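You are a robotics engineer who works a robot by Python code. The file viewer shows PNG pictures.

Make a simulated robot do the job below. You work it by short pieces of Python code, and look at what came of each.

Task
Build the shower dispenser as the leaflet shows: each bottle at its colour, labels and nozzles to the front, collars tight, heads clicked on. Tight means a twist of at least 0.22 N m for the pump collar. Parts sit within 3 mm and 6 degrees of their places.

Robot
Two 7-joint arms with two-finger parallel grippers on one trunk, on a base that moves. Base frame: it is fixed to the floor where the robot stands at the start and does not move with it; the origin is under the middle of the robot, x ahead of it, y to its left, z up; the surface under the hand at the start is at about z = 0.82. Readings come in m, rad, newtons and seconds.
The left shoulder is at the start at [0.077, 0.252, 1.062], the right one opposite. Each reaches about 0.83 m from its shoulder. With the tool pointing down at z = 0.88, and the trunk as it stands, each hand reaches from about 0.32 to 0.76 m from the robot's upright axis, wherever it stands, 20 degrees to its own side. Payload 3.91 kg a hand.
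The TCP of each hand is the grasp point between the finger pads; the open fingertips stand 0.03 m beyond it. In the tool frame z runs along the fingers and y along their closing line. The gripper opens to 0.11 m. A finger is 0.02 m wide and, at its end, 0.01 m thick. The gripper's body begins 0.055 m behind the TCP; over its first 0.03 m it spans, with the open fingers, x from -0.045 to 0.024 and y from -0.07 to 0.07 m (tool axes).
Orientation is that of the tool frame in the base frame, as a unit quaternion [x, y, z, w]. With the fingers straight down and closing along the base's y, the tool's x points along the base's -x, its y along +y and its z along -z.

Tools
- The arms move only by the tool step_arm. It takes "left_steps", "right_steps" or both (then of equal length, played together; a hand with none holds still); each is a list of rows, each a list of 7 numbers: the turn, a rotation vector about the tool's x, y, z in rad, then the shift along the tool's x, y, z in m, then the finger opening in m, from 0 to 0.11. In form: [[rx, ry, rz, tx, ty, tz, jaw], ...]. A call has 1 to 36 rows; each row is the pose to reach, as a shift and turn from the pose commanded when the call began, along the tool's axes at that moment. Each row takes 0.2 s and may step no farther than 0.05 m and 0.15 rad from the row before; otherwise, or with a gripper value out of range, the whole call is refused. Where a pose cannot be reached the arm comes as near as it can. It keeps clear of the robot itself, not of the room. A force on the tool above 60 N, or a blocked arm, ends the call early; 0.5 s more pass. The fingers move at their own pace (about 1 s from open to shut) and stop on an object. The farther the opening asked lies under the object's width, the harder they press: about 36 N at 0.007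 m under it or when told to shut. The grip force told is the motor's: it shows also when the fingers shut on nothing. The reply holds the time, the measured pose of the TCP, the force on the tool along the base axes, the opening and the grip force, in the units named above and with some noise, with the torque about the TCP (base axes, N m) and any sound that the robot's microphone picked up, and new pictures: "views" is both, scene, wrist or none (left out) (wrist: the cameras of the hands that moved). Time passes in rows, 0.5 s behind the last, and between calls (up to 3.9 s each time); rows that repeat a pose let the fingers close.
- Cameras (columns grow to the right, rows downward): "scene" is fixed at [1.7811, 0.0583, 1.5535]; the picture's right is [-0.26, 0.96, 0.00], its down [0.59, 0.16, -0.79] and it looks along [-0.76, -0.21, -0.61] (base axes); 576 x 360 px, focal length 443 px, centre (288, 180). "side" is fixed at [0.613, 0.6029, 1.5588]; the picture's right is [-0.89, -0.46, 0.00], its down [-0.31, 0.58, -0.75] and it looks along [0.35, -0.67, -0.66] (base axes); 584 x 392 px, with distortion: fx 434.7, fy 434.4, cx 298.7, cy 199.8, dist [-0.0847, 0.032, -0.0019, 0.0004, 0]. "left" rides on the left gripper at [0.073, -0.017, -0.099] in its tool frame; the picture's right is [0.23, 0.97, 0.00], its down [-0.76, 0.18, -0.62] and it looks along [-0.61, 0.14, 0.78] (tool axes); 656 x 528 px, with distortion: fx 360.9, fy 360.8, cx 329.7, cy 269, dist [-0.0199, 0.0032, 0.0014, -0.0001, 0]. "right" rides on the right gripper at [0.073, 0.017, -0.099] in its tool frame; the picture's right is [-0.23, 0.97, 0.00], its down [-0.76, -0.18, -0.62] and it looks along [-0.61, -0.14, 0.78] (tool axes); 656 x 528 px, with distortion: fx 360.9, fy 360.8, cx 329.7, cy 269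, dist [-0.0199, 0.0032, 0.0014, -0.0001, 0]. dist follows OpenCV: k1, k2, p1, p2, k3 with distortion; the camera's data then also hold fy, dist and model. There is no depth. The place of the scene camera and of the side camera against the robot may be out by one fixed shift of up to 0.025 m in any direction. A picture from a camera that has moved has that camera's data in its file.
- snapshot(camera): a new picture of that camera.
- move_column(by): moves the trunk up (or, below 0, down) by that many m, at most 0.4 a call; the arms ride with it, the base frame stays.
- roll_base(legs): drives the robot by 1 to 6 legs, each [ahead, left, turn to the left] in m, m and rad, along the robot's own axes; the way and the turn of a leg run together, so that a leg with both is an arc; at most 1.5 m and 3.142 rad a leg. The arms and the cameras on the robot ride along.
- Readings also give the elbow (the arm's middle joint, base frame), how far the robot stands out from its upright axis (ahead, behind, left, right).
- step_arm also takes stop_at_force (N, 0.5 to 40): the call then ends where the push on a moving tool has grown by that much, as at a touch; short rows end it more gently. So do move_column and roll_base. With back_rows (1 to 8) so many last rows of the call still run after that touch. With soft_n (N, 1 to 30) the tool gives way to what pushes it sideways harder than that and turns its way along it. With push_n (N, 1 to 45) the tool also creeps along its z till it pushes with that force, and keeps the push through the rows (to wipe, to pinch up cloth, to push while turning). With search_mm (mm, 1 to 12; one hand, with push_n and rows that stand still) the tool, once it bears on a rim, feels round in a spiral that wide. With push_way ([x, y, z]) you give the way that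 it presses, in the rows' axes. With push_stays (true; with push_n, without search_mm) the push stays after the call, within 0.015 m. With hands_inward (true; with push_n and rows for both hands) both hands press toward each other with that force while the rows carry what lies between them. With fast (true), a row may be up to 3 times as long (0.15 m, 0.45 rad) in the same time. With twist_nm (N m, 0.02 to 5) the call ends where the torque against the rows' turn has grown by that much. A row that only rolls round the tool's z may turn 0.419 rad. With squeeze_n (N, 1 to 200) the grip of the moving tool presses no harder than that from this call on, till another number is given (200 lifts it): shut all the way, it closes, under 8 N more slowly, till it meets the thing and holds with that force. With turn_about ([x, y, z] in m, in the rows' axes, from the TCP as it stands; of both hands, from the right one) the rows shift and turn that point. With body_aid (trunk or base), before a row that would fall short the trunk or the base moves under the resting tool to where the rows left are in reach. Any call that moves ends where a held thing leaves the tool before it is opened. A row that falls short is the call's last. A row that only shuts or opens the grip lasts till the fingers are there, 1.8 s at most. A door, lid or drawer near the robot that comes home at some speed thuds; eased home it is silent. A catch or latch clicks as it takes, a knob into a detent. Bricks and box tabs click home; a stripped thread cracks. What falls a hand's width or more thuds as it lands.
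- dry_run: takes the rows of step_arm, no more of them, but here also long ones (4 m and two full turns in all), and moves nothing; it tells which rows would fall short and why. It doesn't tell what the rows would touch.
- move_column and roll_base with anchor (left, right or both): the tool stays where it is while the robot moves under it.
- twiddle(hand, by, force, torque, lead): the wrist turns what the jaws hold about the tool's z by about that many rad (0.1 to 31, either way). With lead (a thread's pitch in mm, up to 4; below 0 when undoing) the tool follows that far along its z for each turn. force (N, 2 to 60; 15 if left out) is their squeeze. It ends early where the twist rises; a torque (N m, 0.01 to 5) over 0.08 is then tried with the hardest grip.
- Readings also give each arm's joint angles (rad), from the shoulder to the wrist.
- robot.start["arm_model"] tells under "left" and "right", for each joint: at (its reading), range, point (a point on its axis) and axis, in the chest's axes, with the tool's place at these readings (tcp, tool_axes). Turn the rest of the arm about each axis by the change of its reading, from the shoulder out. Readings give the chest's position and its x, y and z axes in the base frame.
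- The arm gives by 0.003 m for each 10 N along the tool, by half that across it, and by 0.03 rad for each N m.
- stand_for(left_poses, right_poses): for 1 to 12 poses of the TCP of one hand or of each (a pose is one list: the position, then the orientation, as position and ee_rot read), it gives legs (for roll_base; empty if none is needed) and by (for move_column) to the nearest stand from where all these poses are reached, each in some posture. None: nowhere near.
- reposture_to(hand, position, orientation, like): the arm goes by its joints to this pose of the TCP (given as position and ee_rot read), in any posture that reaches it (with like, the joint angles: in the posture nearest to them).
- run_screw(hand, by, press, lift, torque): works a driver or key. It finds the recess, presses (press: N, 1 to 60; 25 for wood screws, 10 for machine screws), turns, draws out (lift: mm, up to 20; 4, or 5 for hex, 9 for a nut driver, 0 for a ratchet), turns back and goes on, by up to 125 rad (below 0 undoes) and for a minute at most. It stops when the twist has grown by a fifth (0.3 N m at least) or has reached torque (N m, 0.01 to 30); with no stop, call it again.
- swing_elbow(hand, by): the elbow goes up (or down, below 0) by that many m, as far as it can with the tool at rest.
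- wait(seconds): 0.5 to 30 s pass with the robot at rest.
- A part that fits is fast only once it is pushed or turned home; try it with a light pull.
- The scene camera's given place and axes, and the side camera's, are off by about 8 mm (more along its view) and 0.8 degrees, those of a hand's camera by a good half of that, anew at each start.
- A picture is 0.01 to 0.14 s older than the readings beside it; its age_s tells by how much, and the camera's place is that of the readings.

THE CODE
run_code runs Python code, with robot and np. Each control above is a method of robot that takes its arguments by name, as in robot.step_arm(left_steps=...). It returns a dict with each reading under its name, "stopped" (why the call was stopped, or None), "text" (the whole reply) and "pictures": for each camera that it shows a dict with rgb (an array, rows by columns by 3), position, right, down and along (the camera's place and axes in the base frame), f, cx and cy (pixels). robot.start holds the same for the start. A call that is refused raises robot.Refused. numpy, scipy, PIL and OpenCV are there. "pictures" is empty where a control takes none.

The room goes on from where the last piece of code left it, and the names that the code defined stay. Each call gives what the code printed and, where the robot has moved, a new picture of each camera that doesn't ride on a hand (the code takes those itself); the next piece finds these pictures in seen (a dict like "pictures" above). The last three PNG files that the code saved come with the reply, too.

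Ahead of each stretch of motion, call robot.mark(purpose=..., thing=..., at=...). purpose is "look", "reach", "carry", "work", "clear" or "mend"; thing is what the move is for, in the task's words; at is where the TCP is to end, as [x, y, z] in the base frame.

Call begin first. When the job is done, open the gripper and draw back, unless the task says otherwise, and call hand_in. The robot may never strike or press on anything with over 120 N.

Request:
begin()

```text
The code runs in /workdir/runs/start0.
time: 0.0
left_position: [0.496, 0.2089, 1.1027]
left_ee_rot: [0.0, 1.0, 0.0, -0.001]
left_ft_force: [-0.5, -0.1, 0.4]
left_wrist_torque: [0.03, 0.02, 0.0]
left_gripper_width: 0.1104
left_gripper_force: 0.1
left_joint angles: [2.442, 0.67, -1.293, 1.641, -1.269, 2.011, -2.068]
left_elbow: [0.3391, 0.4368, 1.1549]
right_position: [0.5118, -0.242, 1.0494]
right_ee_rot: [0.001, 1.0, 0.0, 0.001]
right_ft_force: [-0.1, -1.2, -0.1]
right_wrist_torque: [-0.03, 0.0, 0.0]
right_gripper_width: 0.11
right_gripper_force: 0.0
right_joint angles: [2.25, 0.745, -1.194, 1.693, -1.419, 2.011, -2.143]
right_elbow: [0.3387, -0.4575, 1.1007]
trunk travel left (down, up): [-0.325, 0.189]
robot x, y, heading: [-0.0006, 0.0026, 0.001]
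stands out: [0.563, 0.311, 0.511, 0.534]
chest position: [0.0602, -0.0008, 1.073]
chest axes: [[0.8457, 0.0, -0.5337], [0.0, 1.0, 0.0], [0.5337, 0.0, 0.8457]]
at 0 s; pictures: scene, side
```

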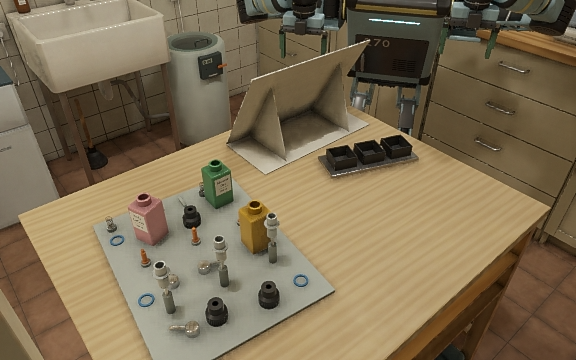

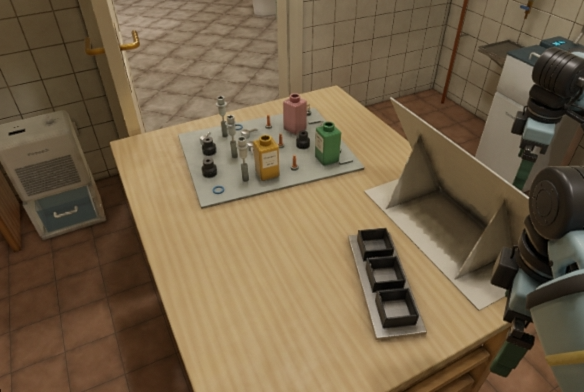

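```python
from PIL import Image
import json
print(robot.start.keys())
print({k:v for k,v in robot.start.items() if k not in('pictures','text')})
P={}
for c in ['scene','side','left','right']:
    r=robot.snapshot(camera=c)
    p=r['pictures'][c]; P[c]=p
    print(c,{k:v for k,v in p.items() if k!='rgb'})
Image.fromarray(P['left']['rgb']).save('l.png')
Image.fromarray(P['right']['rgb']).save('r.png')
Image.fromarray(P['scene']['rgb']).resize((1728,1080),Image.LANCZOS).save('s.png')
```

```text
dict_keys(['stopped', 'text', 'time', 'left_position', 'left_ee_rot', 'left_ft_force', 'left_wrist_torque', 'left_gripper_width', 'left_gripper_force', 'left_joint angles', 'left_elbow', 'right_position', 'right_ee_rot', 'right_ft_force', 'right_wrist_torque', 'right_gripper_width', 'right_gripper_force', 'right_joint angles', 'right_elbow', 'trunk travel left (down, up)', 'robot x, y, heading', 'stands out', 'chest position', 'chest axes', 'pictures', 'arm_model'])
{'stopped': None, 'time': 0.0, 'left_position': [0.496, 0.2089, 1.1027], 'left_ee_rot': [0.0, 1.0, 0.0, -0.001], 'left_ft_force': [-0.5, -0.1, 0.4], 'left_wrist_torque': [0.03, 0.02, 0.0], 'left_gripper_width': 0.1104, 'left_gripper_force': 0.1, 'left_joint angles': [2.442, 0.67, -1.293, 1.641, -1.269, 2.011, -2.068], 'left_elbow': [0.3391, 0.4368, 1.1549], 'right_position': [0.5118, -0.242, 1.0494], 'right_ee_rot': [0.001, 1.0, 0.0, 0.001], 'right_ft_force': [-0.1, -1.2, -0.1], 'right_wrist_torque': [-0.03, 0.0, 0.0], 'right_gripper_width': 0.11, 'right_gripper_force': 0.0, 'right_joint angles': [2.25, 0.745, -1.194, 1.693, -1.419, 2.011, -2.143], 'right_elbow': [0.3387, -0.4575, 1.1007], 'trunk travel left (down, up)': [-0.325, 0.189], 'robot x, y, heading': [-0.0006, 0.0026, 0.001], 'stands out': [0.563, 0.311, 0.511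, 0.534], 'chest position': [0.0602, -0.0008, 1.073], 'chest axes': [[0.8457, 0.0, -0.5337], [0.0, 1.0, 0.0], [0.5337, 0.0, 0.8457]], 'arm_model': {'left': {'at': [2.44241, 0.67021, -1.29242, 1.64043, -1.26903, 2.00992, -2.06804], 'range': [[-1.15192, 2.96706], [-0.40143, 2.56563], [-2.56563, 2.56563], [0.03491, 2.51327], [-2.86234, 2.86234], [-2.00713, 2.00713], [-3.00197, 3.00197]], 'point': [[0.02, 0.182, 0.0], [0.02, 0.252, 0.0], [0.0704, 0.314, 0.0599], [0.1931, 0.4361, 0.2186], [0.2221, 0.375, 0.296], [0.2511, 0.209, 0.4194], [0.2804, 0.2089, 0.3729]], 'axis': [[0.0, -1.0, 0.0], [-0.7654, 0.0, 0.6436], [-0.5043, -0.6212, -0.5998], [0.8458, -0.2153, -0.4881], [-0.1386, 0.7948, -0.5908], [0.7434, 0.4777, 0.4683], [-0.5334, 0.0008, 0.8459]], 'slides': [False, False, False, False, False, False, False], 'tcp': [0.3524, 0.2088, 0.2587], 'tool_axes': [[-0.8459, -0.0008, -0.5334], [-0.0003, 1.0, -0.0011], [0.5334, -0.0008, -0.8459]]}, 'right': {'at': [2.24938, 0.74578, -1.19293, 1.69332, -1.4186, 2.00992, -2.14361], 'range': [[-1.15192, 2.96706], [-0.40143, 2.56563], [-2.56563, 2.56563], [0.03491, 2.51327], [-2.86234, 2.86234], [-2.00713, 2.00713], [-3.00197, 3.00197]], 'point': [[0.02, -0.182, 0.0], [0.02, -0.252, 0.0], [0.0771, -0.3198, 0.046], [0.2181, -0.4574, 0.1739], [0.2545, -0.4003, 0.2512], [0.2937, -0.2414, 0.3811], [0.3231, -0.2414, 0.3346]], 'axis': [[0.0, -1.0, 0.0], [0.6276, 0.0, -0.7785], [0.5718, -0.6786, 0.461], [-0.7782, -0.2709, 0.5665], [0.1877, 0.7605, 0.6216], [-0.7103, 0.5422, -0.4488], [0.5342, 0.0001, -0.8454]], 'slides': [False, False, False, False, False, False, False], 'tcp': [0.3952, -0.2414, 0.2205], 'tool_axes': [[-0.8454, 0.0003, -0.5342], [0.0002, 1.0, 0.0002], [0.5342, 0.0001, -0.8454]]}}}
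scene {'position': array([1.7811, 0.0583, 1.5535]), 'right': array([-0.2627,  0.9649,  0.    ]), 'down': array([ 0.5916,  0.161 , -0.79  ]), 'along': array([-0.7622, -0.2075, -0.6131]), 'f': 442.7, 'cx': 288.0, 'cy': 180.0, 'age_s': 0.091}
side {'position': array([0.613 , 0.6029, 1.5588]), 'right': array([-0.8859, -0.4639,  0.    ]), 'down': array([-0.3053,  0.5829, -0.753 ]), 'along': array([ 0.3493, -0.6671, -0.658 ]), 'f': 434.7, 'cx': 298.7, 'cy': 199.8, 'fy': 434.4, 'dist': array([-0.0847,  0.032 , -0.0019,  0.0004,  0.    ]), 'model': 'radial', 'age_s': 0.079}
left {'position': array([0.4241, 0.1934, 1.202 ]), 'right': array([-2.264e-01,  9.741e-01, -6.000e-04]), 'down': array([0.7621, 0.1775, 0.6227]), 'along': array([ 0.6066,  0.1406, -0.7825]), 'f': 360.9, 'cx': 329.7, 'cy': 269.0, 'fy': 360.8, 'dist': array([-0.0199,  0.0032,  0.0014, -0.0001,  0.    ]), 'model': 'radial', 'age_s': 0.017}
right {'position': array([ 0.4378, -0.2231,  1.1466]), 'right': array([2.274e-01, 9.738e-01, 9.000e-04]), 'down': array([ 0.7608, -0.1781,  0.6241]), 'along': array([ 0.6079, -0.1412, -0.7813]), 'f': 360.9, 'cx': 329.7, 'cy': 269.0, 'fy': 360.8, 'dist': array([-0.0199,  0.0032,  0.0014, -0.0001,  0.    ]), 'model': 'radial', 'age_s': 0.016}
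at 0 s; pictures: l.png, r.png, s.png
```

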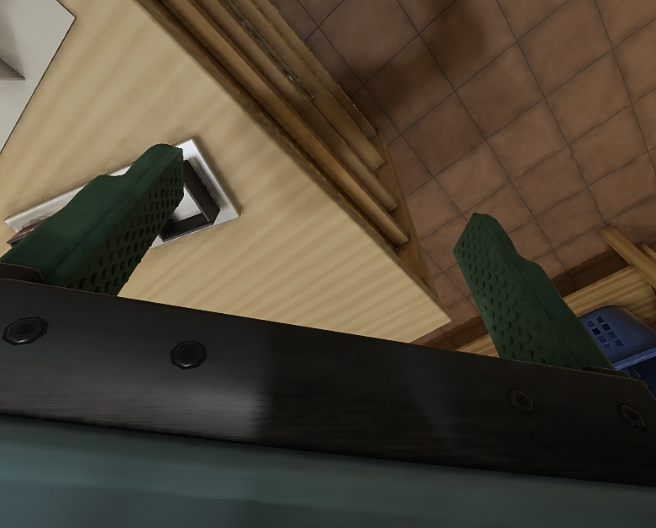

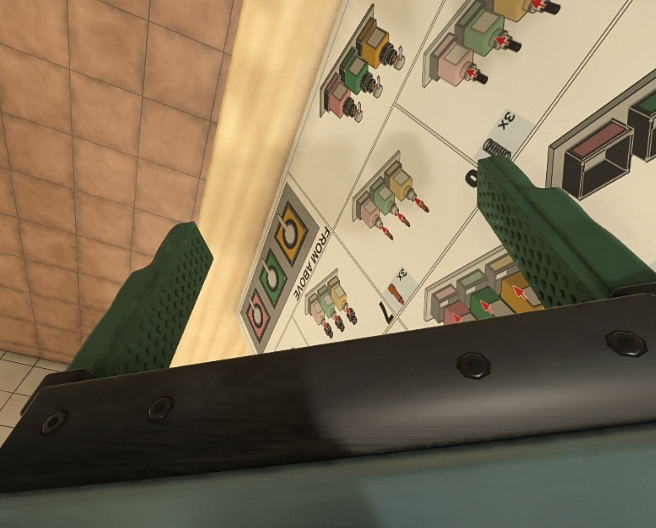

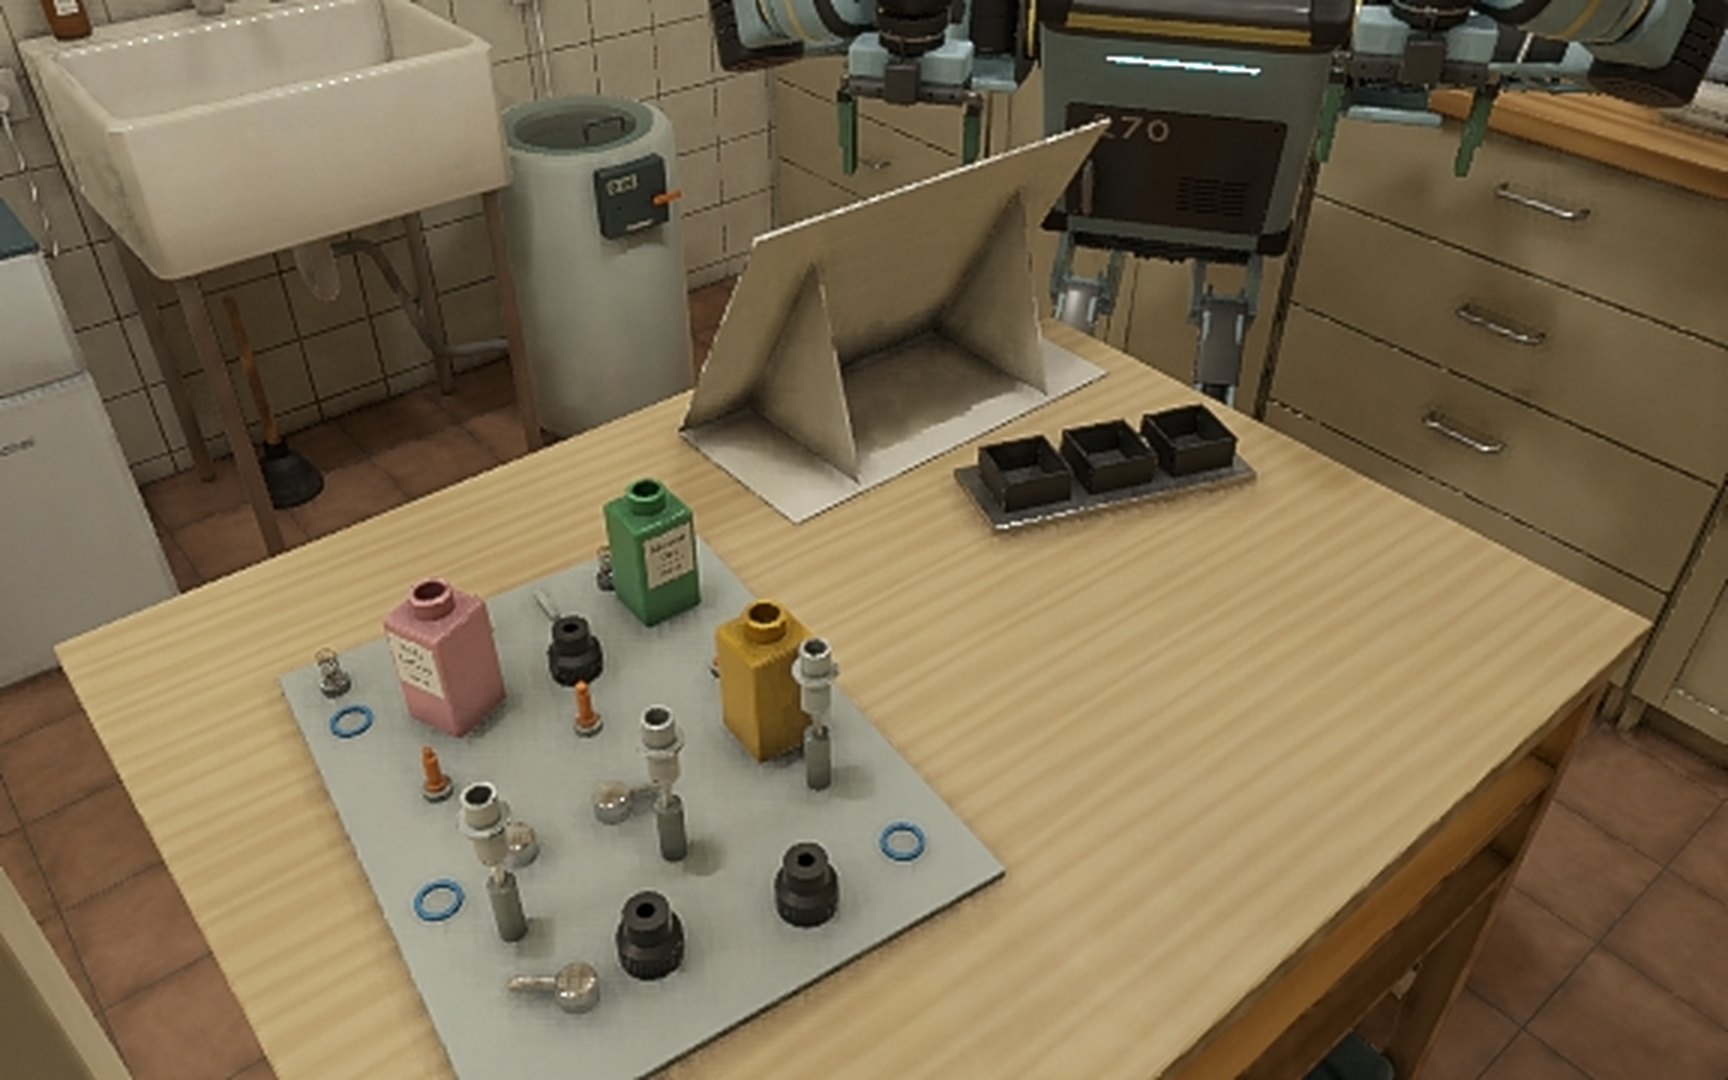

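```python
import cv2
from scipy.spatial.transform import Rotation as Rot
np.set_printoptions(precision=4,suppress=True,linewidth=150)
def KD(p):
    K=np.array([[p['f'],0,p['cx']],[0,p.get('fy',p['f']),p['cy']],[0,0,1.]])
    D=np.array(p.get('dist',np.zeros(5)),float)
    return K,D
def CR(p): return np.array([p['right'],p['down'],p['along']],float)
def ray(p,u,v):
    K,D=KD(p)
    x,y=cv2.undistortPoints(np.array([[[u,v]]],float),K,D)[0,0]
    d=CR(p).T@np.array([x,y,1.]); return np.array(p['position'],float),d/np.linalg.norm(d)
def onz(p,u,v,z):
    o,d=ray(p,u,v); return o+d*(z-o[2])/d[2]
def proj(p,X):
    X=np.atleast_2d(np.array(X,float)); K,D=KD(p)
    Xc=(X-np.array(p['position']))@CR(p).T
    uv,_=cv2.projectPoints(Xc,np.zeros(3),np.zeros(3),K,D); uv=uv[:,0,:]
    return uv[0] if len(uv)==1 else uv
def tri(obs):
    A=np.zeros((3,3));b=np.zeros(3);R=[]
    for p,u,v in obs:
        o,d=ray(p,u,v);M=np.eye(3)-np.outer(d,d);A+=M;b+=M@o;R.append((o,M))
    X=np.linalg.solve(A,b)
    return X,[round(float(np.linalg.norm(M@(X-o))),4) for o,M in R]
def crop(p,box,s,name,grid=0,rot180=False):
    im=p['rgb'] if isinstance(p,dict) else p
    x0,y0,x1,y1=box
    c=Image.fromarray(im).crop(box).resize(((x1-x0)*s,(y1-y0)*s),Image.BICUBIC)
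    if grid:
        from PIL import ImageDraw
        d=ImageDraw.Draw(c)
        for x in range((x0//grid+1)*grid,x1,grid):
            X=(x-x0+.5)*s; d.line([X,0,X,8],fill=(255,0,0)); d.text((X+2,8),str(x),fill=(255,0,0))
            for y in range((y0//grid+1)*grid,y1,grid):
                Y=(y-y0+.5)*s; d.point([X,Y],fill=(255,0,0)); d.ellipse([X-1,Y-1,X+1,Y+1],fill=(255,0,0))
        for y in range((y0//grid+1)*grid,y1,grid):
            Y=(y-y0+.5)*s; d.line([0,Y,8,Y],fill=(255,0,0)); d.text((10,Y-5),str(y),fill=(255,0,0))
    if rot180: c=c.rotate(180)
    c.save(name)
def avg(cam,n=6):
    ims=[]
    for i in range(n):
        p=robot.snapshot(camera=cam)['pictures'][cam]; ims.append(p['rgb'].astype(float))
    p=dict(p); p['rgb']=np.clip(np.mean(ims,0)+.5,0,255).astype(np.uint8); return p
S0=avg('scene'); D0=avg('side')
crop(S0,(80,140,350,360),5,'a.png',20)
crop(D0,(170,80,380,215),7,'b.png',20)
crop(D0,(330,80,584,360),4,'c.png',20)
```

```text
at 0 s; pictures: a.png, b.png, c.png
```

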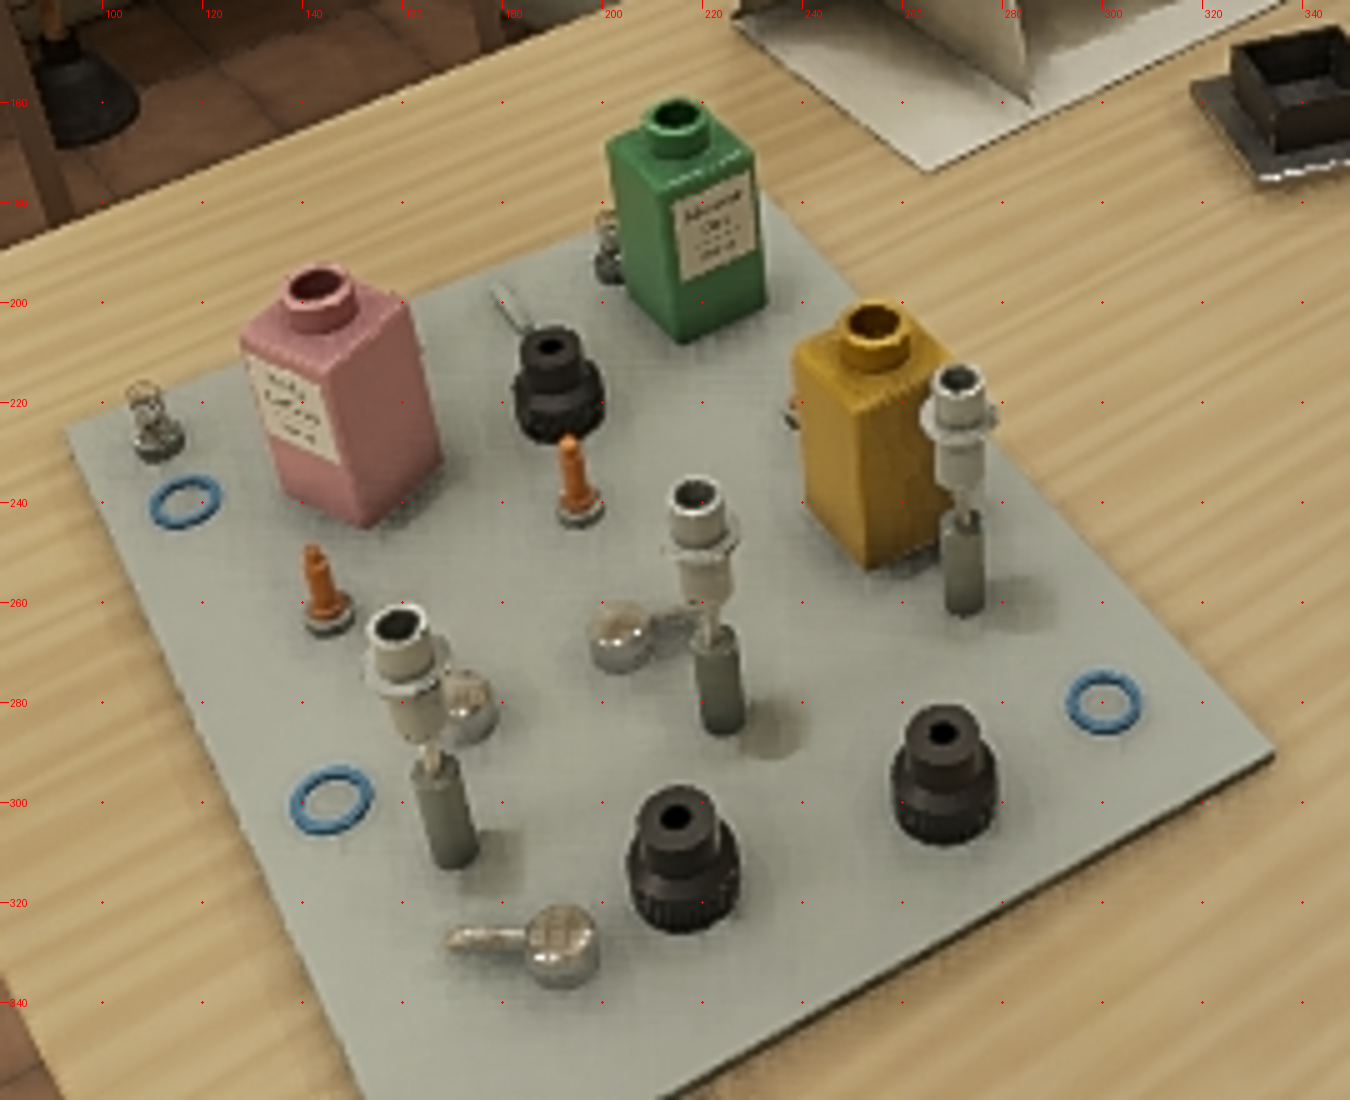

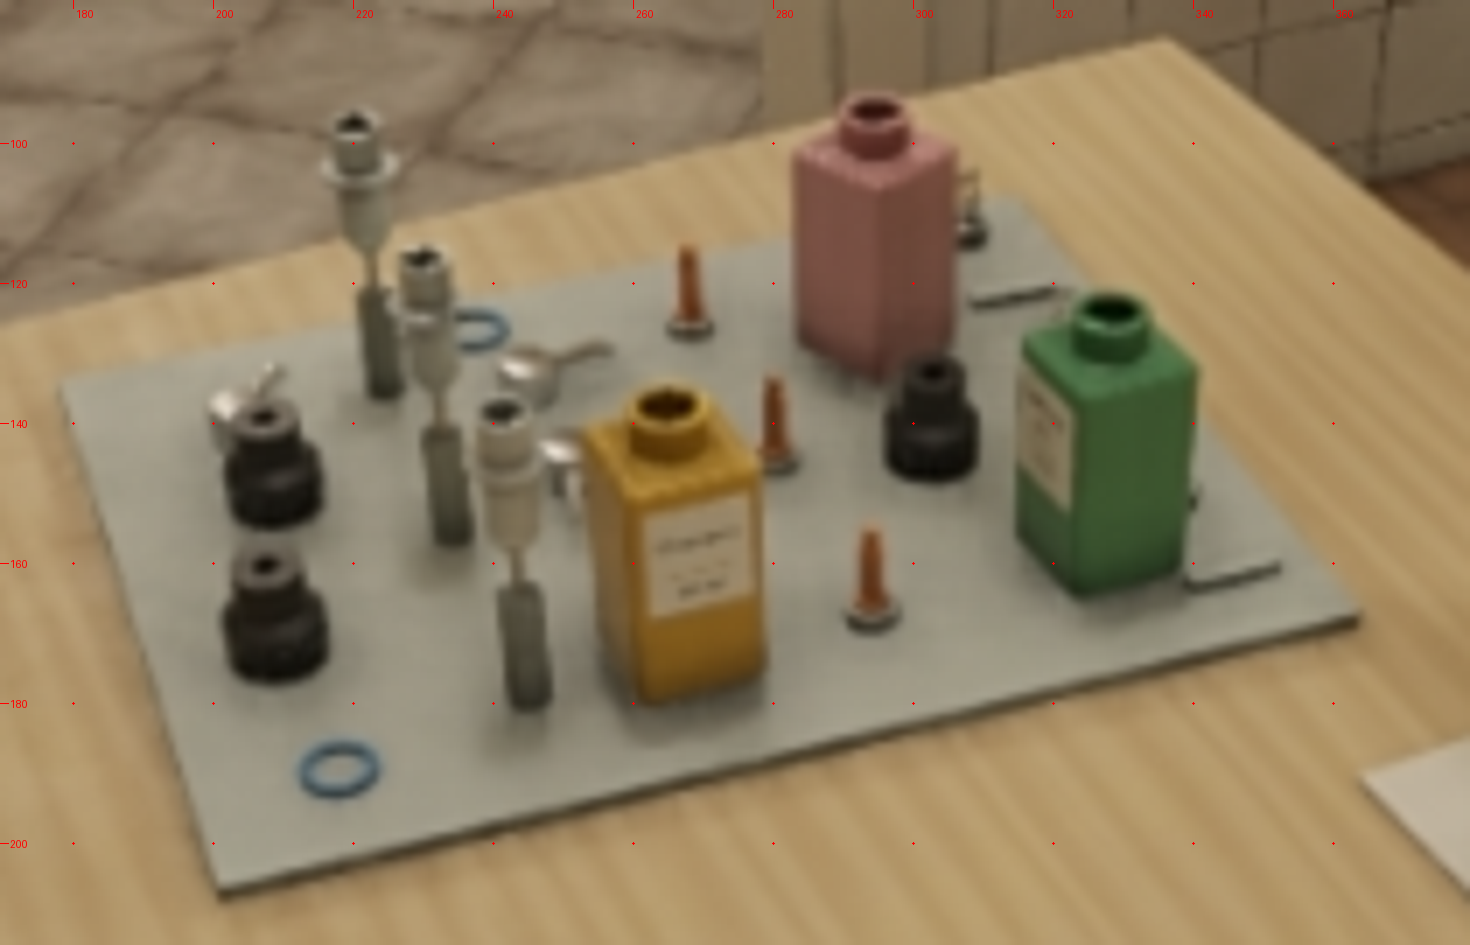

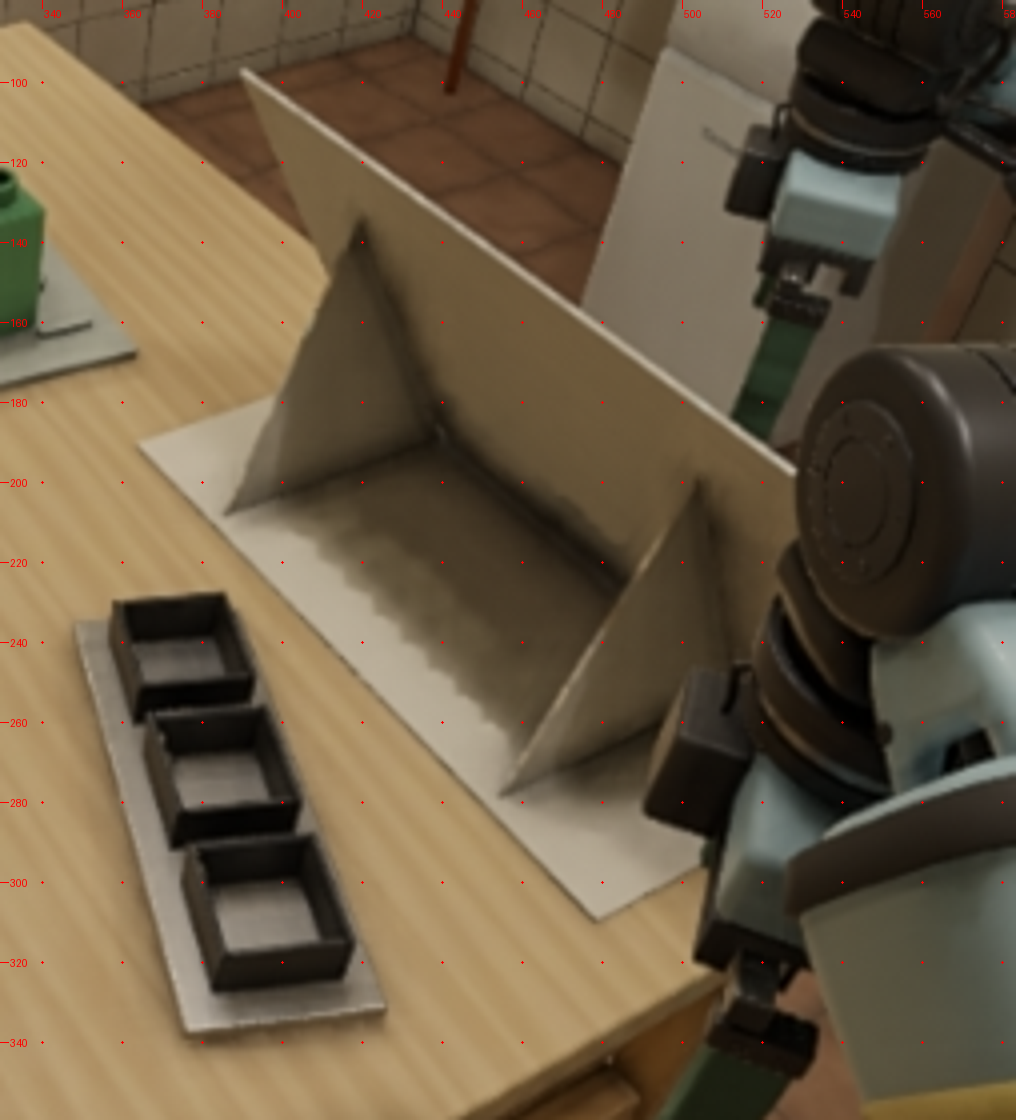

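```python
pts={'matA':((334.5,290.5),(201,206.5)),'matC':((93,225.5),(313,107.5)),
'green':((215,162.5),(328.3,123.7)),'pink':((143.5,196.5),(294.5,95)),'yellow':((254,204),(264.8,137.3)),
'tabFarR':((19,215),(336,85)),'tabL':((550,208),None),
'standbase1':((265.5,174),(364,190.5)),'standbase2':((368,124),(478.5,309.5)),'standtop1':((251.5,80),(390,97)),
'hold1':((333,175.5),(348.5,235)),'hold2':((418.5,158.5),(376,338)),
'body1':((271.3,215),(241.3,138.3)),'body2':((218.5,238.5),(229.8,116.4)),'body3':((159.3,264.5),(220.2,97)),
'col1':((268,286),(207.4,160.3)),'col2':((214.7,303),(207.3,139)),'col3':((189.5,208.8),(302.9,132.6)),'ring1':((300.3,280),(218,189.3))}
for k,(a,b) in pts.items():
    if b: print(k,*tri([(S0,*a),(D0,*b)]))
for k,uv in {'tabL':(550,208),'tab near':(355,109),'stand3':(227,143)}.items(): print(k,onz(S0,*uv,0.82))
print('top2',tri([(S0,370,40.5),(D0,560,220)]))
for uv in [(111,142),(336,85),(193,391),(506,324),(450,358)]: print(uv,onz(D0,*uv,0.82))
```

```text
matA [ 1.2067 -0.0006  0.8286] [0.0002, 0.0002]
matC [ 1.1755 -0.5779  0.833 ] [0.0024, 0.0024]
green [ 1.0106 -0.3284  0.9486] [0.001, 0.001]
pink [ 1.1662 -0.4269  0.9495] [0.0002, 0.0002]
yellow [ 1.127  -0.1926  0.9483] [0.0009, 0.0009]
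tabFarR [ 1.1818 -0.7836  0.8235] [0.0014, 0.0014]
standbase1 [ 0.8671 -0.2538  0.8256] [0.0005, 0.0005]
standbase2 [ 0.5229 -0.0162  0.8216] [0.0024, 0.0024]
standtop1 [ 0.8442 -0.2882  1.0873] [0.0003, 0.0003]
hold1 [ 0.8372 -0.0738  0.8353] [0.0003, 0.0003]
hold2 [0.6869 0.146  0.8288] [0.0007, 0.0007]
body1 [ 1.1648 -0.1431  0.9626] [0.0009, 0.0009]
body2 [ 1.2522 -0.2191  0.9622] [0.0008, 0.0008]
body3 [ 1.3385 -0.295   0.9632] [0.0001, 0.0001]
col1 [ 1.2673 -0.1204  0.8753] [0.0011, 0.0011]
col2 [ 1.3302 -0.2037  0.8755] [0.0007, 0.0007]
col3 [ 1.1031 -0.3608  0.8752] [0.0011, 0.0011]
ring1 [ 1.2039 -0.072   0.8341] [0.001, 0.001]
tabL [0.8073 0.4717 0.82  ]
tab near [ 0.4287 -0.0733  0.82  ]
stand3 [ 0.7414 -0.4162  0.82  ]
top2 (array([ 0.4635, -0.0465,  1.072 ]), [0.0005, 0.0005])
(111, 142) [ 1.6478 -0.1168  0.82  ]
(336, 85) [ 1.1839 -0.7873  0.82  ]
(193, 391) [0.9331 0.3888 0.82  ]
(506, 324) [ 0.4672 -0.0043  0.82  ]
(450, 358) [0.5505 0.119  0.82  ]
at 0 s; pictures: none, as the robot has not moved
```

```python
C0=np.array([0.343,-0.2]);U=np.array([0.821,-0.570]);U/=np.linalg.norm(U);V=np.array([-U[1],U[0]])
def uv(X): d=np.array(X[:2])-C0; return np.array([d@U,d@V])
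for n,a in {'sinkleg1':(178,153),'sinkleg2':(69,160),'sinkleg3':(148,130),'heater':(200,143),'fridge':(60,200),'fridge2':(0,230),'cab1':(420,138),'cab2':(540,240),'cab3':(575,255),'wall':(255,92),'wall2':(47,162),'leftbottom':(0,290)}.items():
    X=onz(S0,*a,0);print(n,X,uv(X))
for n,a in {'dehum1':(45,237),'dehum2':(105,220),'left':(20,250),'door':(290,92),'wallcorner':(433,88),'wall':(365,106),'fridge':(476,160),'broom':(443,103)}.items():
    X=onz(D0,*a,0);print(n,X,uv(X))
print(uv([0,0]))
crop(S0,(0,0,576,360),3,'a.png',40)
crop(D0,(0,0,584,392),3,'b.png',40)
```

```text
sinkleg1 [-0.2346 -1.1986  0.    ] [ 0.095  -1.1497]
sinkleg2 [ 0.0082 -1.8038  0.    ] [ 0.6396 -1.5084]
sinkleg3 [-0.4309 -1.5158  0.    ] [ 0.1147 -1.5222]
heater [-0.3754 -1.1138  0.    ] [-0.069  -1.1603]
fridge [ 0.344 -1.611  0.   ] [ 0.8055 -1.1585]
fridge2 [ 0.621  -1.7489  0.    ] [ 1.1117 -1.1138]
cab1 [-0.8073  0.2457  0.    ] [-1.1991 -0.2899]
cab2 [-0.0127  0.8426  0.    ] [-0.8867  0.6536]
cab3 [0.0501 0.9845 0.    ] [-0.9161  0.8059]
wall [-1.1491 -1.0025  0.    ] [-0.768  -1.5102]
wall2 [ 0.0611 -1.9186  0.    ] [ 0.7486 -1.5725]
leftbottom [ 0.9283 -1.468   0.    ] [ 1.2039 -0.7077]
dehum1 [ 2.4497 -0.1214  0.    ] [1.6857 1.266 ]
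dehum2 [ 2.267  -0.3609  0.    ] [1.6722 0.9651]
left [2.4869 0.0005 0.    ] [1.6467 1.3874]
door [ 2.0815 -2.0578  0.    ] [ 2.4875 -0.5346]
wallcorner [ 1.125  -2.6481  0.    ] [ 2.0385 -1.5649]
wall [ 1.4945 -2.1214  0.    ] [ 2.0416 -0.9216]
fridge [ 0.6431 -1.8156  0.    ] [ 1.1679 -1.156 ]
broom [ 0.9976 -2.4423  0.    ] [ 1.8165 -1.4686]
[-0.3958 -0.0313]
at 0 s; pictures: a.png, b.png
```

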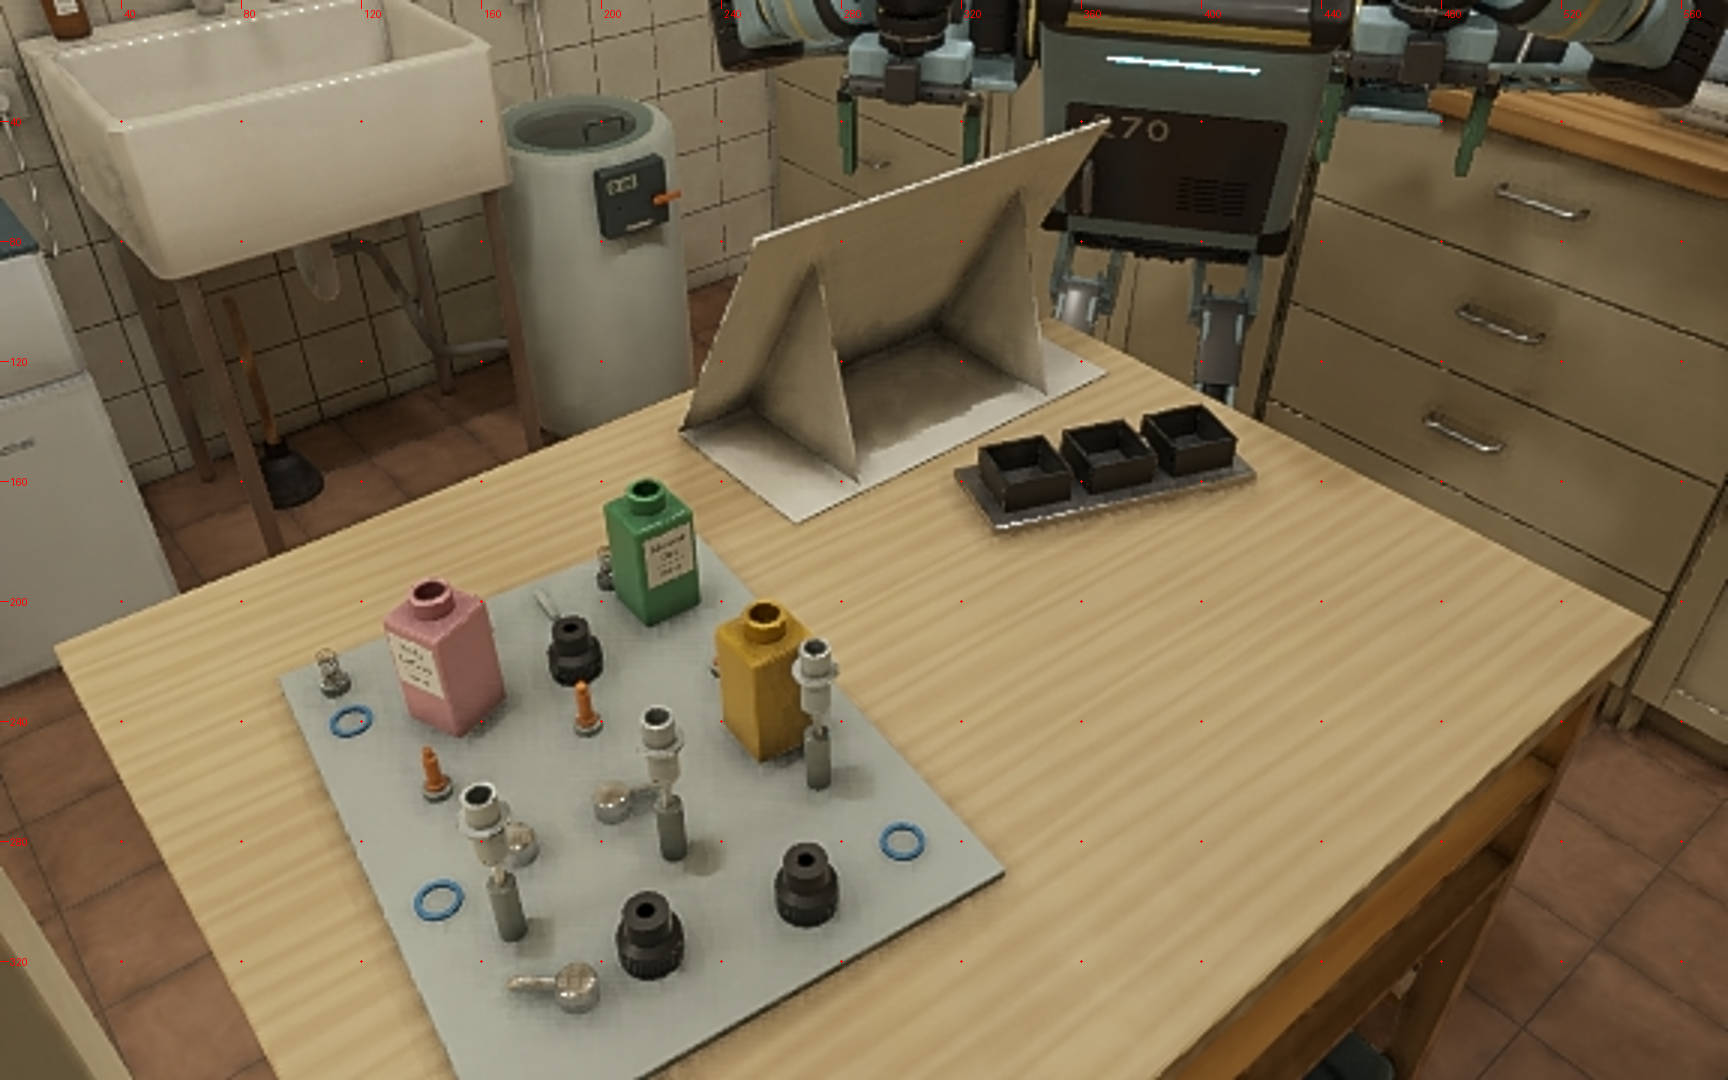

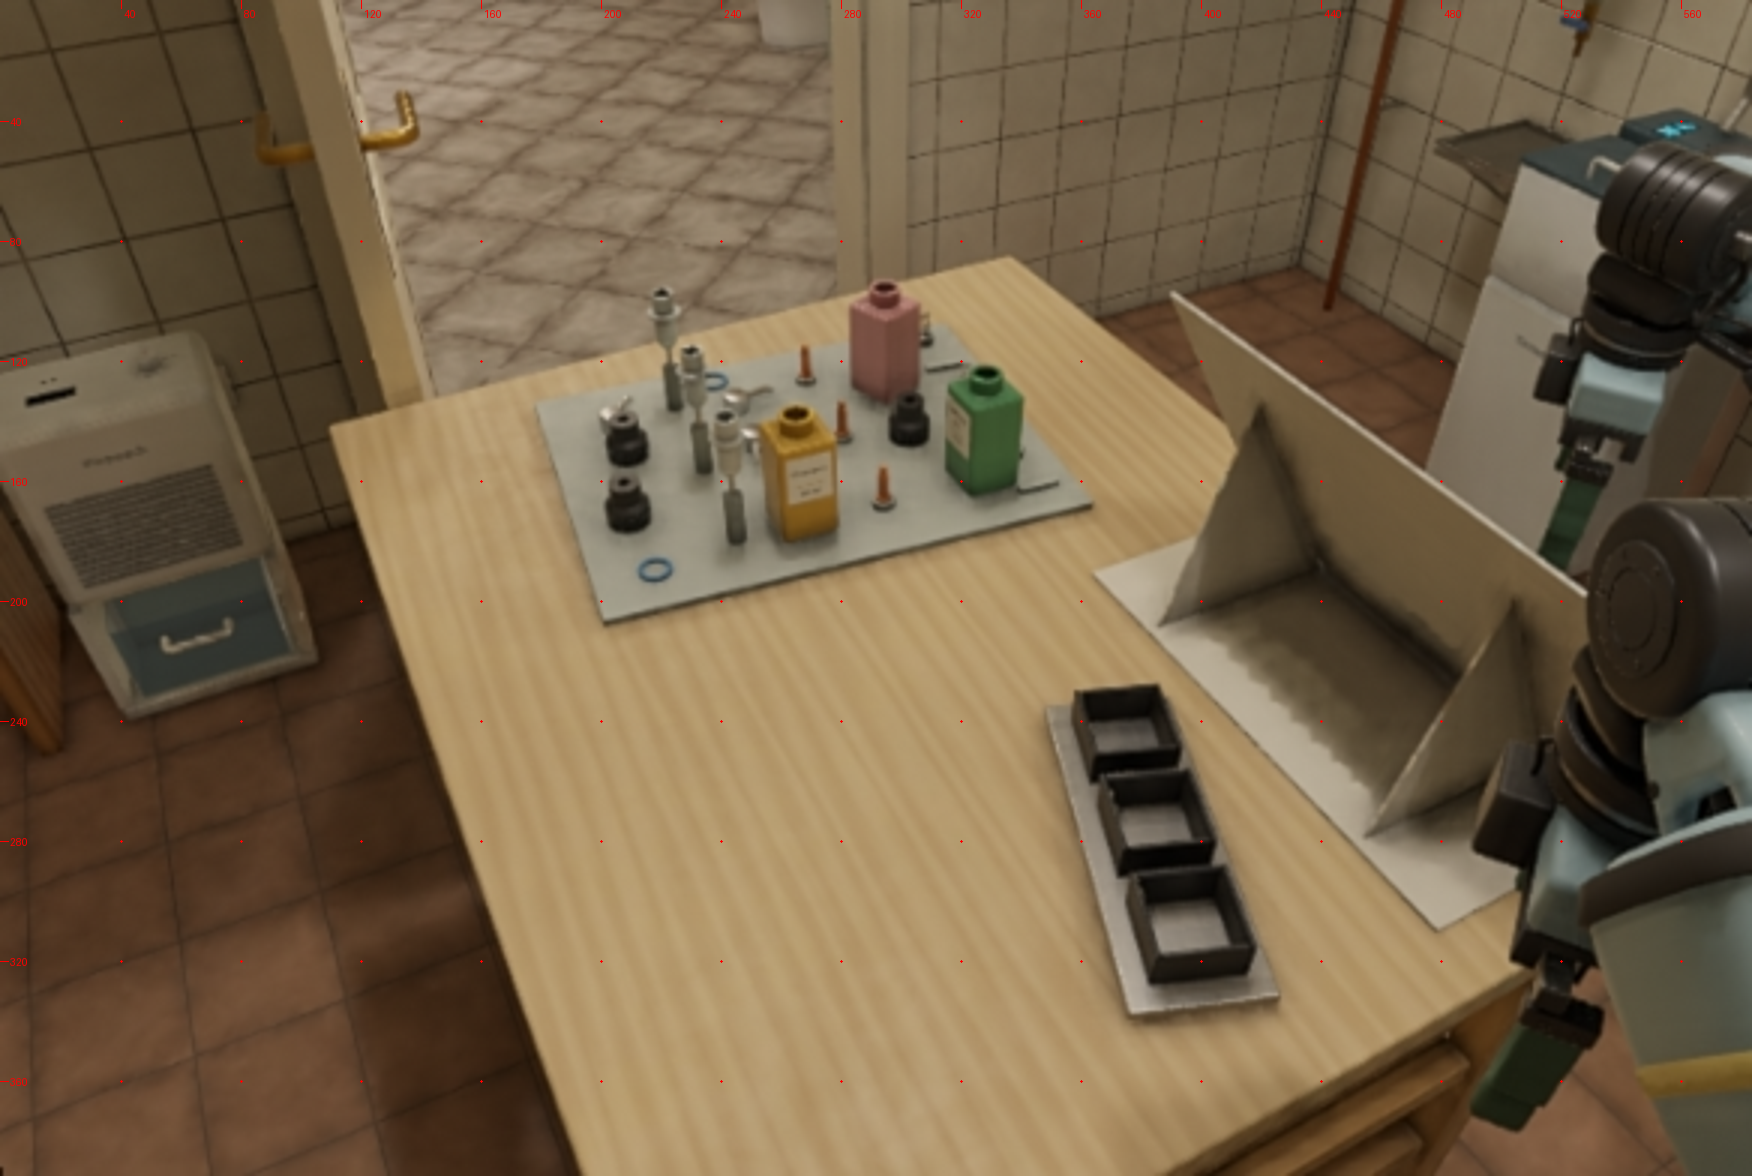

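```python
from scipy.spatial.transform import Slerp
def rd(n=1):
    rs=[robot.snapshot(camera='side') for i in range(n)]
    return rs
def pose(h,n=3):
    rs=rd(n)
    p=np.mean([r[h+'_position'] for r in rs],0)
    R=Rot.from_quat([r[h+'_ee_rot'] for r in rs]).mean()
    return p,R
rs=rd(10)
print(np.array([r['right_position']+r['right_ee_rot']+r['robot x, y, heading']+[r['time']] for r in rs]))
RD=Rot.from_quat([0,1,0,0])
def down(yaw,tilt=0,side=0):
    # yaw (deg) about base z; tilt (deg): fingers swing forward (away from camera side)
    return Rot.from_euler('z',yaw,degrees=True)*Rot.from_euler('y',-tilt,degrees=True)*Rot.from_euler('x',side,degrees=True)*RD
def path(p0,R0,j0,wps,step=0.04,rstep=0.12,blend=0.03,ease=True,n=None):
    # wps: list of (p,R,jaw); corners rounded; returns list of (p,R,jaw)
    Ps=[np.array(p0,float)];Rs=[R0];Js=[j0]
    for p,R,j in wps:
        Ps.append(np.array(p,float) if p is not None else Ps[-1]);Rs.append(R if R is not None else Rs[-1]);Js.append(j if j is not None else Js[-1])
    L=[max(np.linalg.norm(Ps[i+1]-Ps[i])/step,(Rs[i].inv()*Rs[i+1]).magnitude()/rstep,1e-3) for i in range(len(Ps)-1)]
    T=np.r_[0,np.cumsum(L)]
    sl=Slerp(T,Rot.concatenate(Rs));Pa=np.array(Ps)
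    def lin(t): return np.array([np.interp(t,T,Pa[:,k]) for k in range(3)])
    def pos(t):
        for i in range(1,len(T)-1):
            b=min(blend/step,L[i-1]/2,L[i]/2)
            if b>0 and abs(t-T[i])<b:
                s=(t-T[i]+b)/(2*b); return (1-s)**2*lin(T[i]-b)+2*s*(1-s)*Pa[i]+s*s*lin(T[i]+b)
        return lin(t)
    tot=T[-1]
    if ease and tot>1.2:
        N=n or int(np.ceil(tot+1.2)); w=np.ones(N); w[0]=0.5; w[-1]=0.35
        if N>3: w[-2]=0.8
    else:
        N=n or int(np.ceil(tot)); w=np.ones(N)
    ts=np.cumsum(w)/w.sum()*tot; ts[-1]=tot
    return [(pos(t),sl(min(t,tot)),float(np.interp(t,T,Js))) for t in ts]
def torows(p0,R0,seq):
    return [list(map(float,np.r_[(R0.inv()*R).as_rotvec(),R0.inv().apply(p-p0),np.clip(j,0,0.11)])) for p,R,j in seq]
JAW={'left':0.11,'right':0.11}
def show(r,hs=('left','right')):
    if isinstance(hs,str): hs=[hs]
    print('t',r['time'],'stopped:',r['stopped'])
    for h in hs:
        R=Rot.from_quat(r[h+'_ee_rot']); e=(R*RD.inv()).as_euler('ZYX',degrees=True)
        print(' ',h,r[h+'_position'],'ypr',e.round(1),'F',r[h+'_ft_force'],'T',r[h+'_wrist_torque'],'w',r[h+'_gripper_width'],'g',r[h+'_gripper_force'],'q',r[h+'_joint angles'])
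    known=set(robot.start.keys())
    for k,v in r.items():
        if k not in known: print('  +',k,v)
def go(h,wps,dry=False,hold=0,quiet=False,step=0.04,rstep=0.12,blend=0.03,ease=True,n=None,**kw):
    p0,R0=pose(h)
    seq=path(p0,R0,JAW[h],wps,step,rstep,blend,ease,n)
    seq+= [seq[-1]]*hold
    rows=torows(p0,R0,seq)
    if dry:
        r=robot.dry_run(**{h+'_steps':rows}); print(len(rows),r['text']); return r
    r=robot.step_arm(**{h+'_steps':rows},**kw); JAW[h]=seq[-1][2]
    if not quiet: show(r,h)
    return r
CAMP={'left':np.array([0.073,-0.017,-0.099]),'right':np.array([0.073,0.017,-0.099])}
def tcp_for_cam(h,c,R): return np.array(c)-R.apply(CAMP[h])
nL=np.array([-0.477,-0.714,0.51]);cL=np.array([0.612,-0.232,0.955]);U3=np.r_[U,0];V3=np.r_[V,0]
Rl=down(56,32)
pA=tcp_for_cam('right',cL+0.33*nL-0.08*U3+[0,0,0.03],Rl);pB=tcp_for_cam('right',cL+0.33*nL+0.12*U3+[0,0,0.03],Rl)
print(pA,pB)
go('right',[(pA,Rl,None),(pB,Rl,None)],dry=True);
```

```text
Traceback (most recent call last):
  File "code5", line 12, in <module>
    print(np.array([r['right_position']+r['right_ee_rot']+r['robot x, y, heading']+[r['time']] for r in rs]))
                    ~^^^^^^^^^^^^^^^^^^
KeyError: 'right_position'
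at 0 s; pictures: none, as the robot has not moved
```

```python
r=robot.snapshot(camera='right'); print(r.keys(), r['text'])
r=robot.dry_run(right_steps=[[0,0,0,0,0,-0.02,0.11]]); print(r.keys(), r['text'])
for i in range(5):
    p=robot.snapshot(camera='right')['pictures']['right']; print(p['position'],p['along'],p['right'])
print([m for m in dir(robot) if not m.startswith('_')])
```

```text
dict_keys(['stopped', 'text', 'taken', 'pictures']) taken
dict_keys(['stopped', 'text', 'every row is in reach', 'pictures']) every row is in reach
[ 0.4378 -0.2231  1.1466] [ 0.6079 -0.1412 -0.7813] [0.2274 0.9738 0.0009]
[ 0.4378 -0.2231  1.1466] [ 0.6079 -0.1412 -0.7813] [0.2274 0.9738 0.0009]
[ 0.4378 -0.2231  1.1466] [ 0.6079 -0.1412 -0.7813] [0.2274 0.9738 0.0009]
[ 0.4378 -0.2231  1.1466] [ 0.6079 -0.1412 -0.7813] [0.2274 0.9738 0.0009]
[ 0.4378 -0.2231  1.1466] [ 0.6079 -0.1412 -0.7813] [0.2274 0.9738 0.0009]
['Refused', 'start']
at 0 s; pictures: scene, side
```

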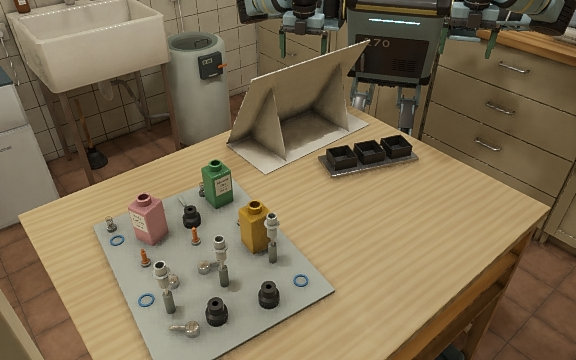

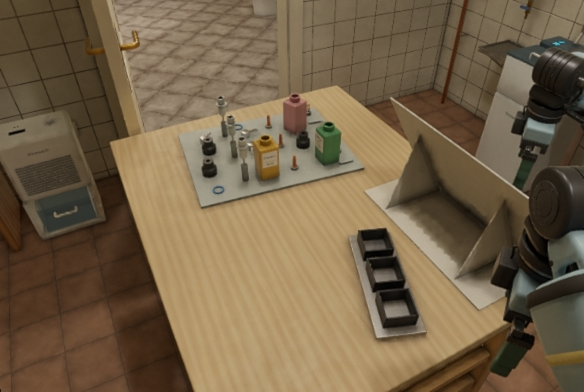

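```python
LAST=robot.start
def pose(h):
    return np.array(LAST[h+'_position'],float),Rot.from_quat(LAST[h+'_ee_rot'])
RD=Rot.from_quat([0,1,0,0])
def down(yaw,tilt=0,side=0):
    return Rot.from_euler('z',yaw,degrees=True)*Rot.from_euler('y',-tilt,degrees=True)*Rot.from_euler('x',side,degrees=True)*RD
def path(p0,R0,j0,wps,step=0.04,rstep=0.12,blend=0.03,ease=True,n=None):
    Ps=[np.array(p0,float)];Rs=[R0];Js=[j0]
    for p,R,j in wps:
        Ps.append(np.array(p,float) if p is not None else Ps[-1]);Rs.append(R if R is not None else Rs[-1]);Js.append(j if j is not None else Js[-1])
    L=[max(np.linalg.norm(Ps[i+1]-Ps[i])/step,(Rs[i].inv()*Rs[i+1]).magnitude()/rstep,1e-3) for i in range(len(Ps)-1)]
    T=np.r_[0,np.cumsum(L)]
    sl=Slerp(T,Rot.concatenate(Rs));Pa=np.array(Ps)
    def lin(t): return np.array([np.interp(t,T,Pa[:,k]) for k in range(3)])
    def pos(t):
        for i in range(1,len(T)-1):
            b=min(blend/step,L[i-1]/2,L[i]/2)
            if b>0 and abs(t-T[i])<b:
                s=(t-T[i]+b)/(2*b); return (1-s)**2*lin(T[i]-b)+2*s*(1-s)*Pa[i]+s*s*lin(T[i]+b)
        return lin(t)
    tot=T[-1]
    if ease and tot>1.2:
        N=n or int(np.ceil(tot+1.35)); w=np.ones(N); w[0]=0.5; w[-1]=0.35
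        if N>3: w[-2]=0.8
    else:
        N=n or int(np.ceil(tot)); w=np.ones(N)
    ts=np.cumsum(w)/w.sum()*tot; ts[-1]=tot
    return [(pos(t),sl(min(t,tot)),float(np.interp(t,T,Js))) for t in ts]
def torows(p0,R0,seq):
    return [list(map(float,np.r_[(R0.inv()*R).as_rotvec(),R0.inv().apply(p-p0),np.clip(j,0,0.11)])) for p,R,j in seq]
JAW={'left':0.11,'right':0.11}
def show(r,hs=('left','right')):
    if isinstance(hs,str): hs=[hs]
    print('t',r['time'],'stopped:',r['stopped'],'base',r['robot x, y, heading'])
    for h in hs:
        R=Rot.from_quat(r[h+'_ee_rot']); e=(R*RD.inv()).as_euler('ZYX',degrees=True)
        print(' ',h,r[h+'_position'],'ypr',e.round(1),'F',r[h+'_ft_force'],'T',r[h+'_wrist_torque'],'w',r[h+'_gripper_width'],'g',r[h+'_gripper_force'],'q',r[h+'_joint angles'])
    known=set(robot.start.keys())
    for k,v in r.items():
        if k not in known: print('  +',k,v)
def call(name,hs=('left','right'),quiet=False,**kw):
    global LAST
    r=getattr(robot,name)(**kw); LAST=r
    if not quiet: show(r,hs)
    return r
def go(h,wps,dry=False,hold=0,quiet=False,step=0.04,rstep=0.12,blend=0.03,ease=True,n=None,**kw):
    p0,R0=pose(h)
    seq=path(p0,R0,JAW[h],wps,step,rstep,blend,ease,n)
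    seq+= [seq[-1]]*hold
    rows=torows(p0,R0,seq)
    if dry:
        r=robot.dry_run(**{h+'_steps':rows}); print(len(rows),r['text']); return r
    r=call('step_arm',h,quiet,**{h+'_steps':rows},**kw); JAW[h]=seq[-1][2]
    return r
CAMP={'left':np.array([0.073,-0.017,-0.099]),'right':np.array([0.073,0.017,-0.099])}
def tcp_for_cam(h,c,R): return np.array(c)-R.apply(CAMP[h])
nL=np.array([-0.477,-0.714,0.51]);cL=np.array([0.612,-0.232,0.955]);U3=np.r_[U,0];V3=np.r_[V,0]
Rl=down(60,32)
print(Rl.apply([0,0,1]))
pA=tcp_for_cam('right',cL+0.33*nL-0.08*U3+[0,0,0.03],Rl);pB=tcp_for_cam('right',cL+0.33*nL+0.12*U3+[0,0,0.03],Rl)
print(pA,pB)
go('right',[(pA,Rl,None),(pB,Rl,None)],dry=True);
```

```text
[ 0.265   0.4589 -0.848 ]
[ 0.4608 -0.3314  1.108 ] [ 0.6251 -0.4455  1.108 ]
17 right hand would fall short: row 9, 10, 11, 12, 13, 14, 15, 16, 17 (row 9: joint 6, 7 at its end (1 is at the shoulder); short by 0.006 m and 0.052 rad; another posture of the arm reaches the last pose; with body_aid the robot looks for a place from which the rows are in reach)
at 0 s; pictures: scene, side
```

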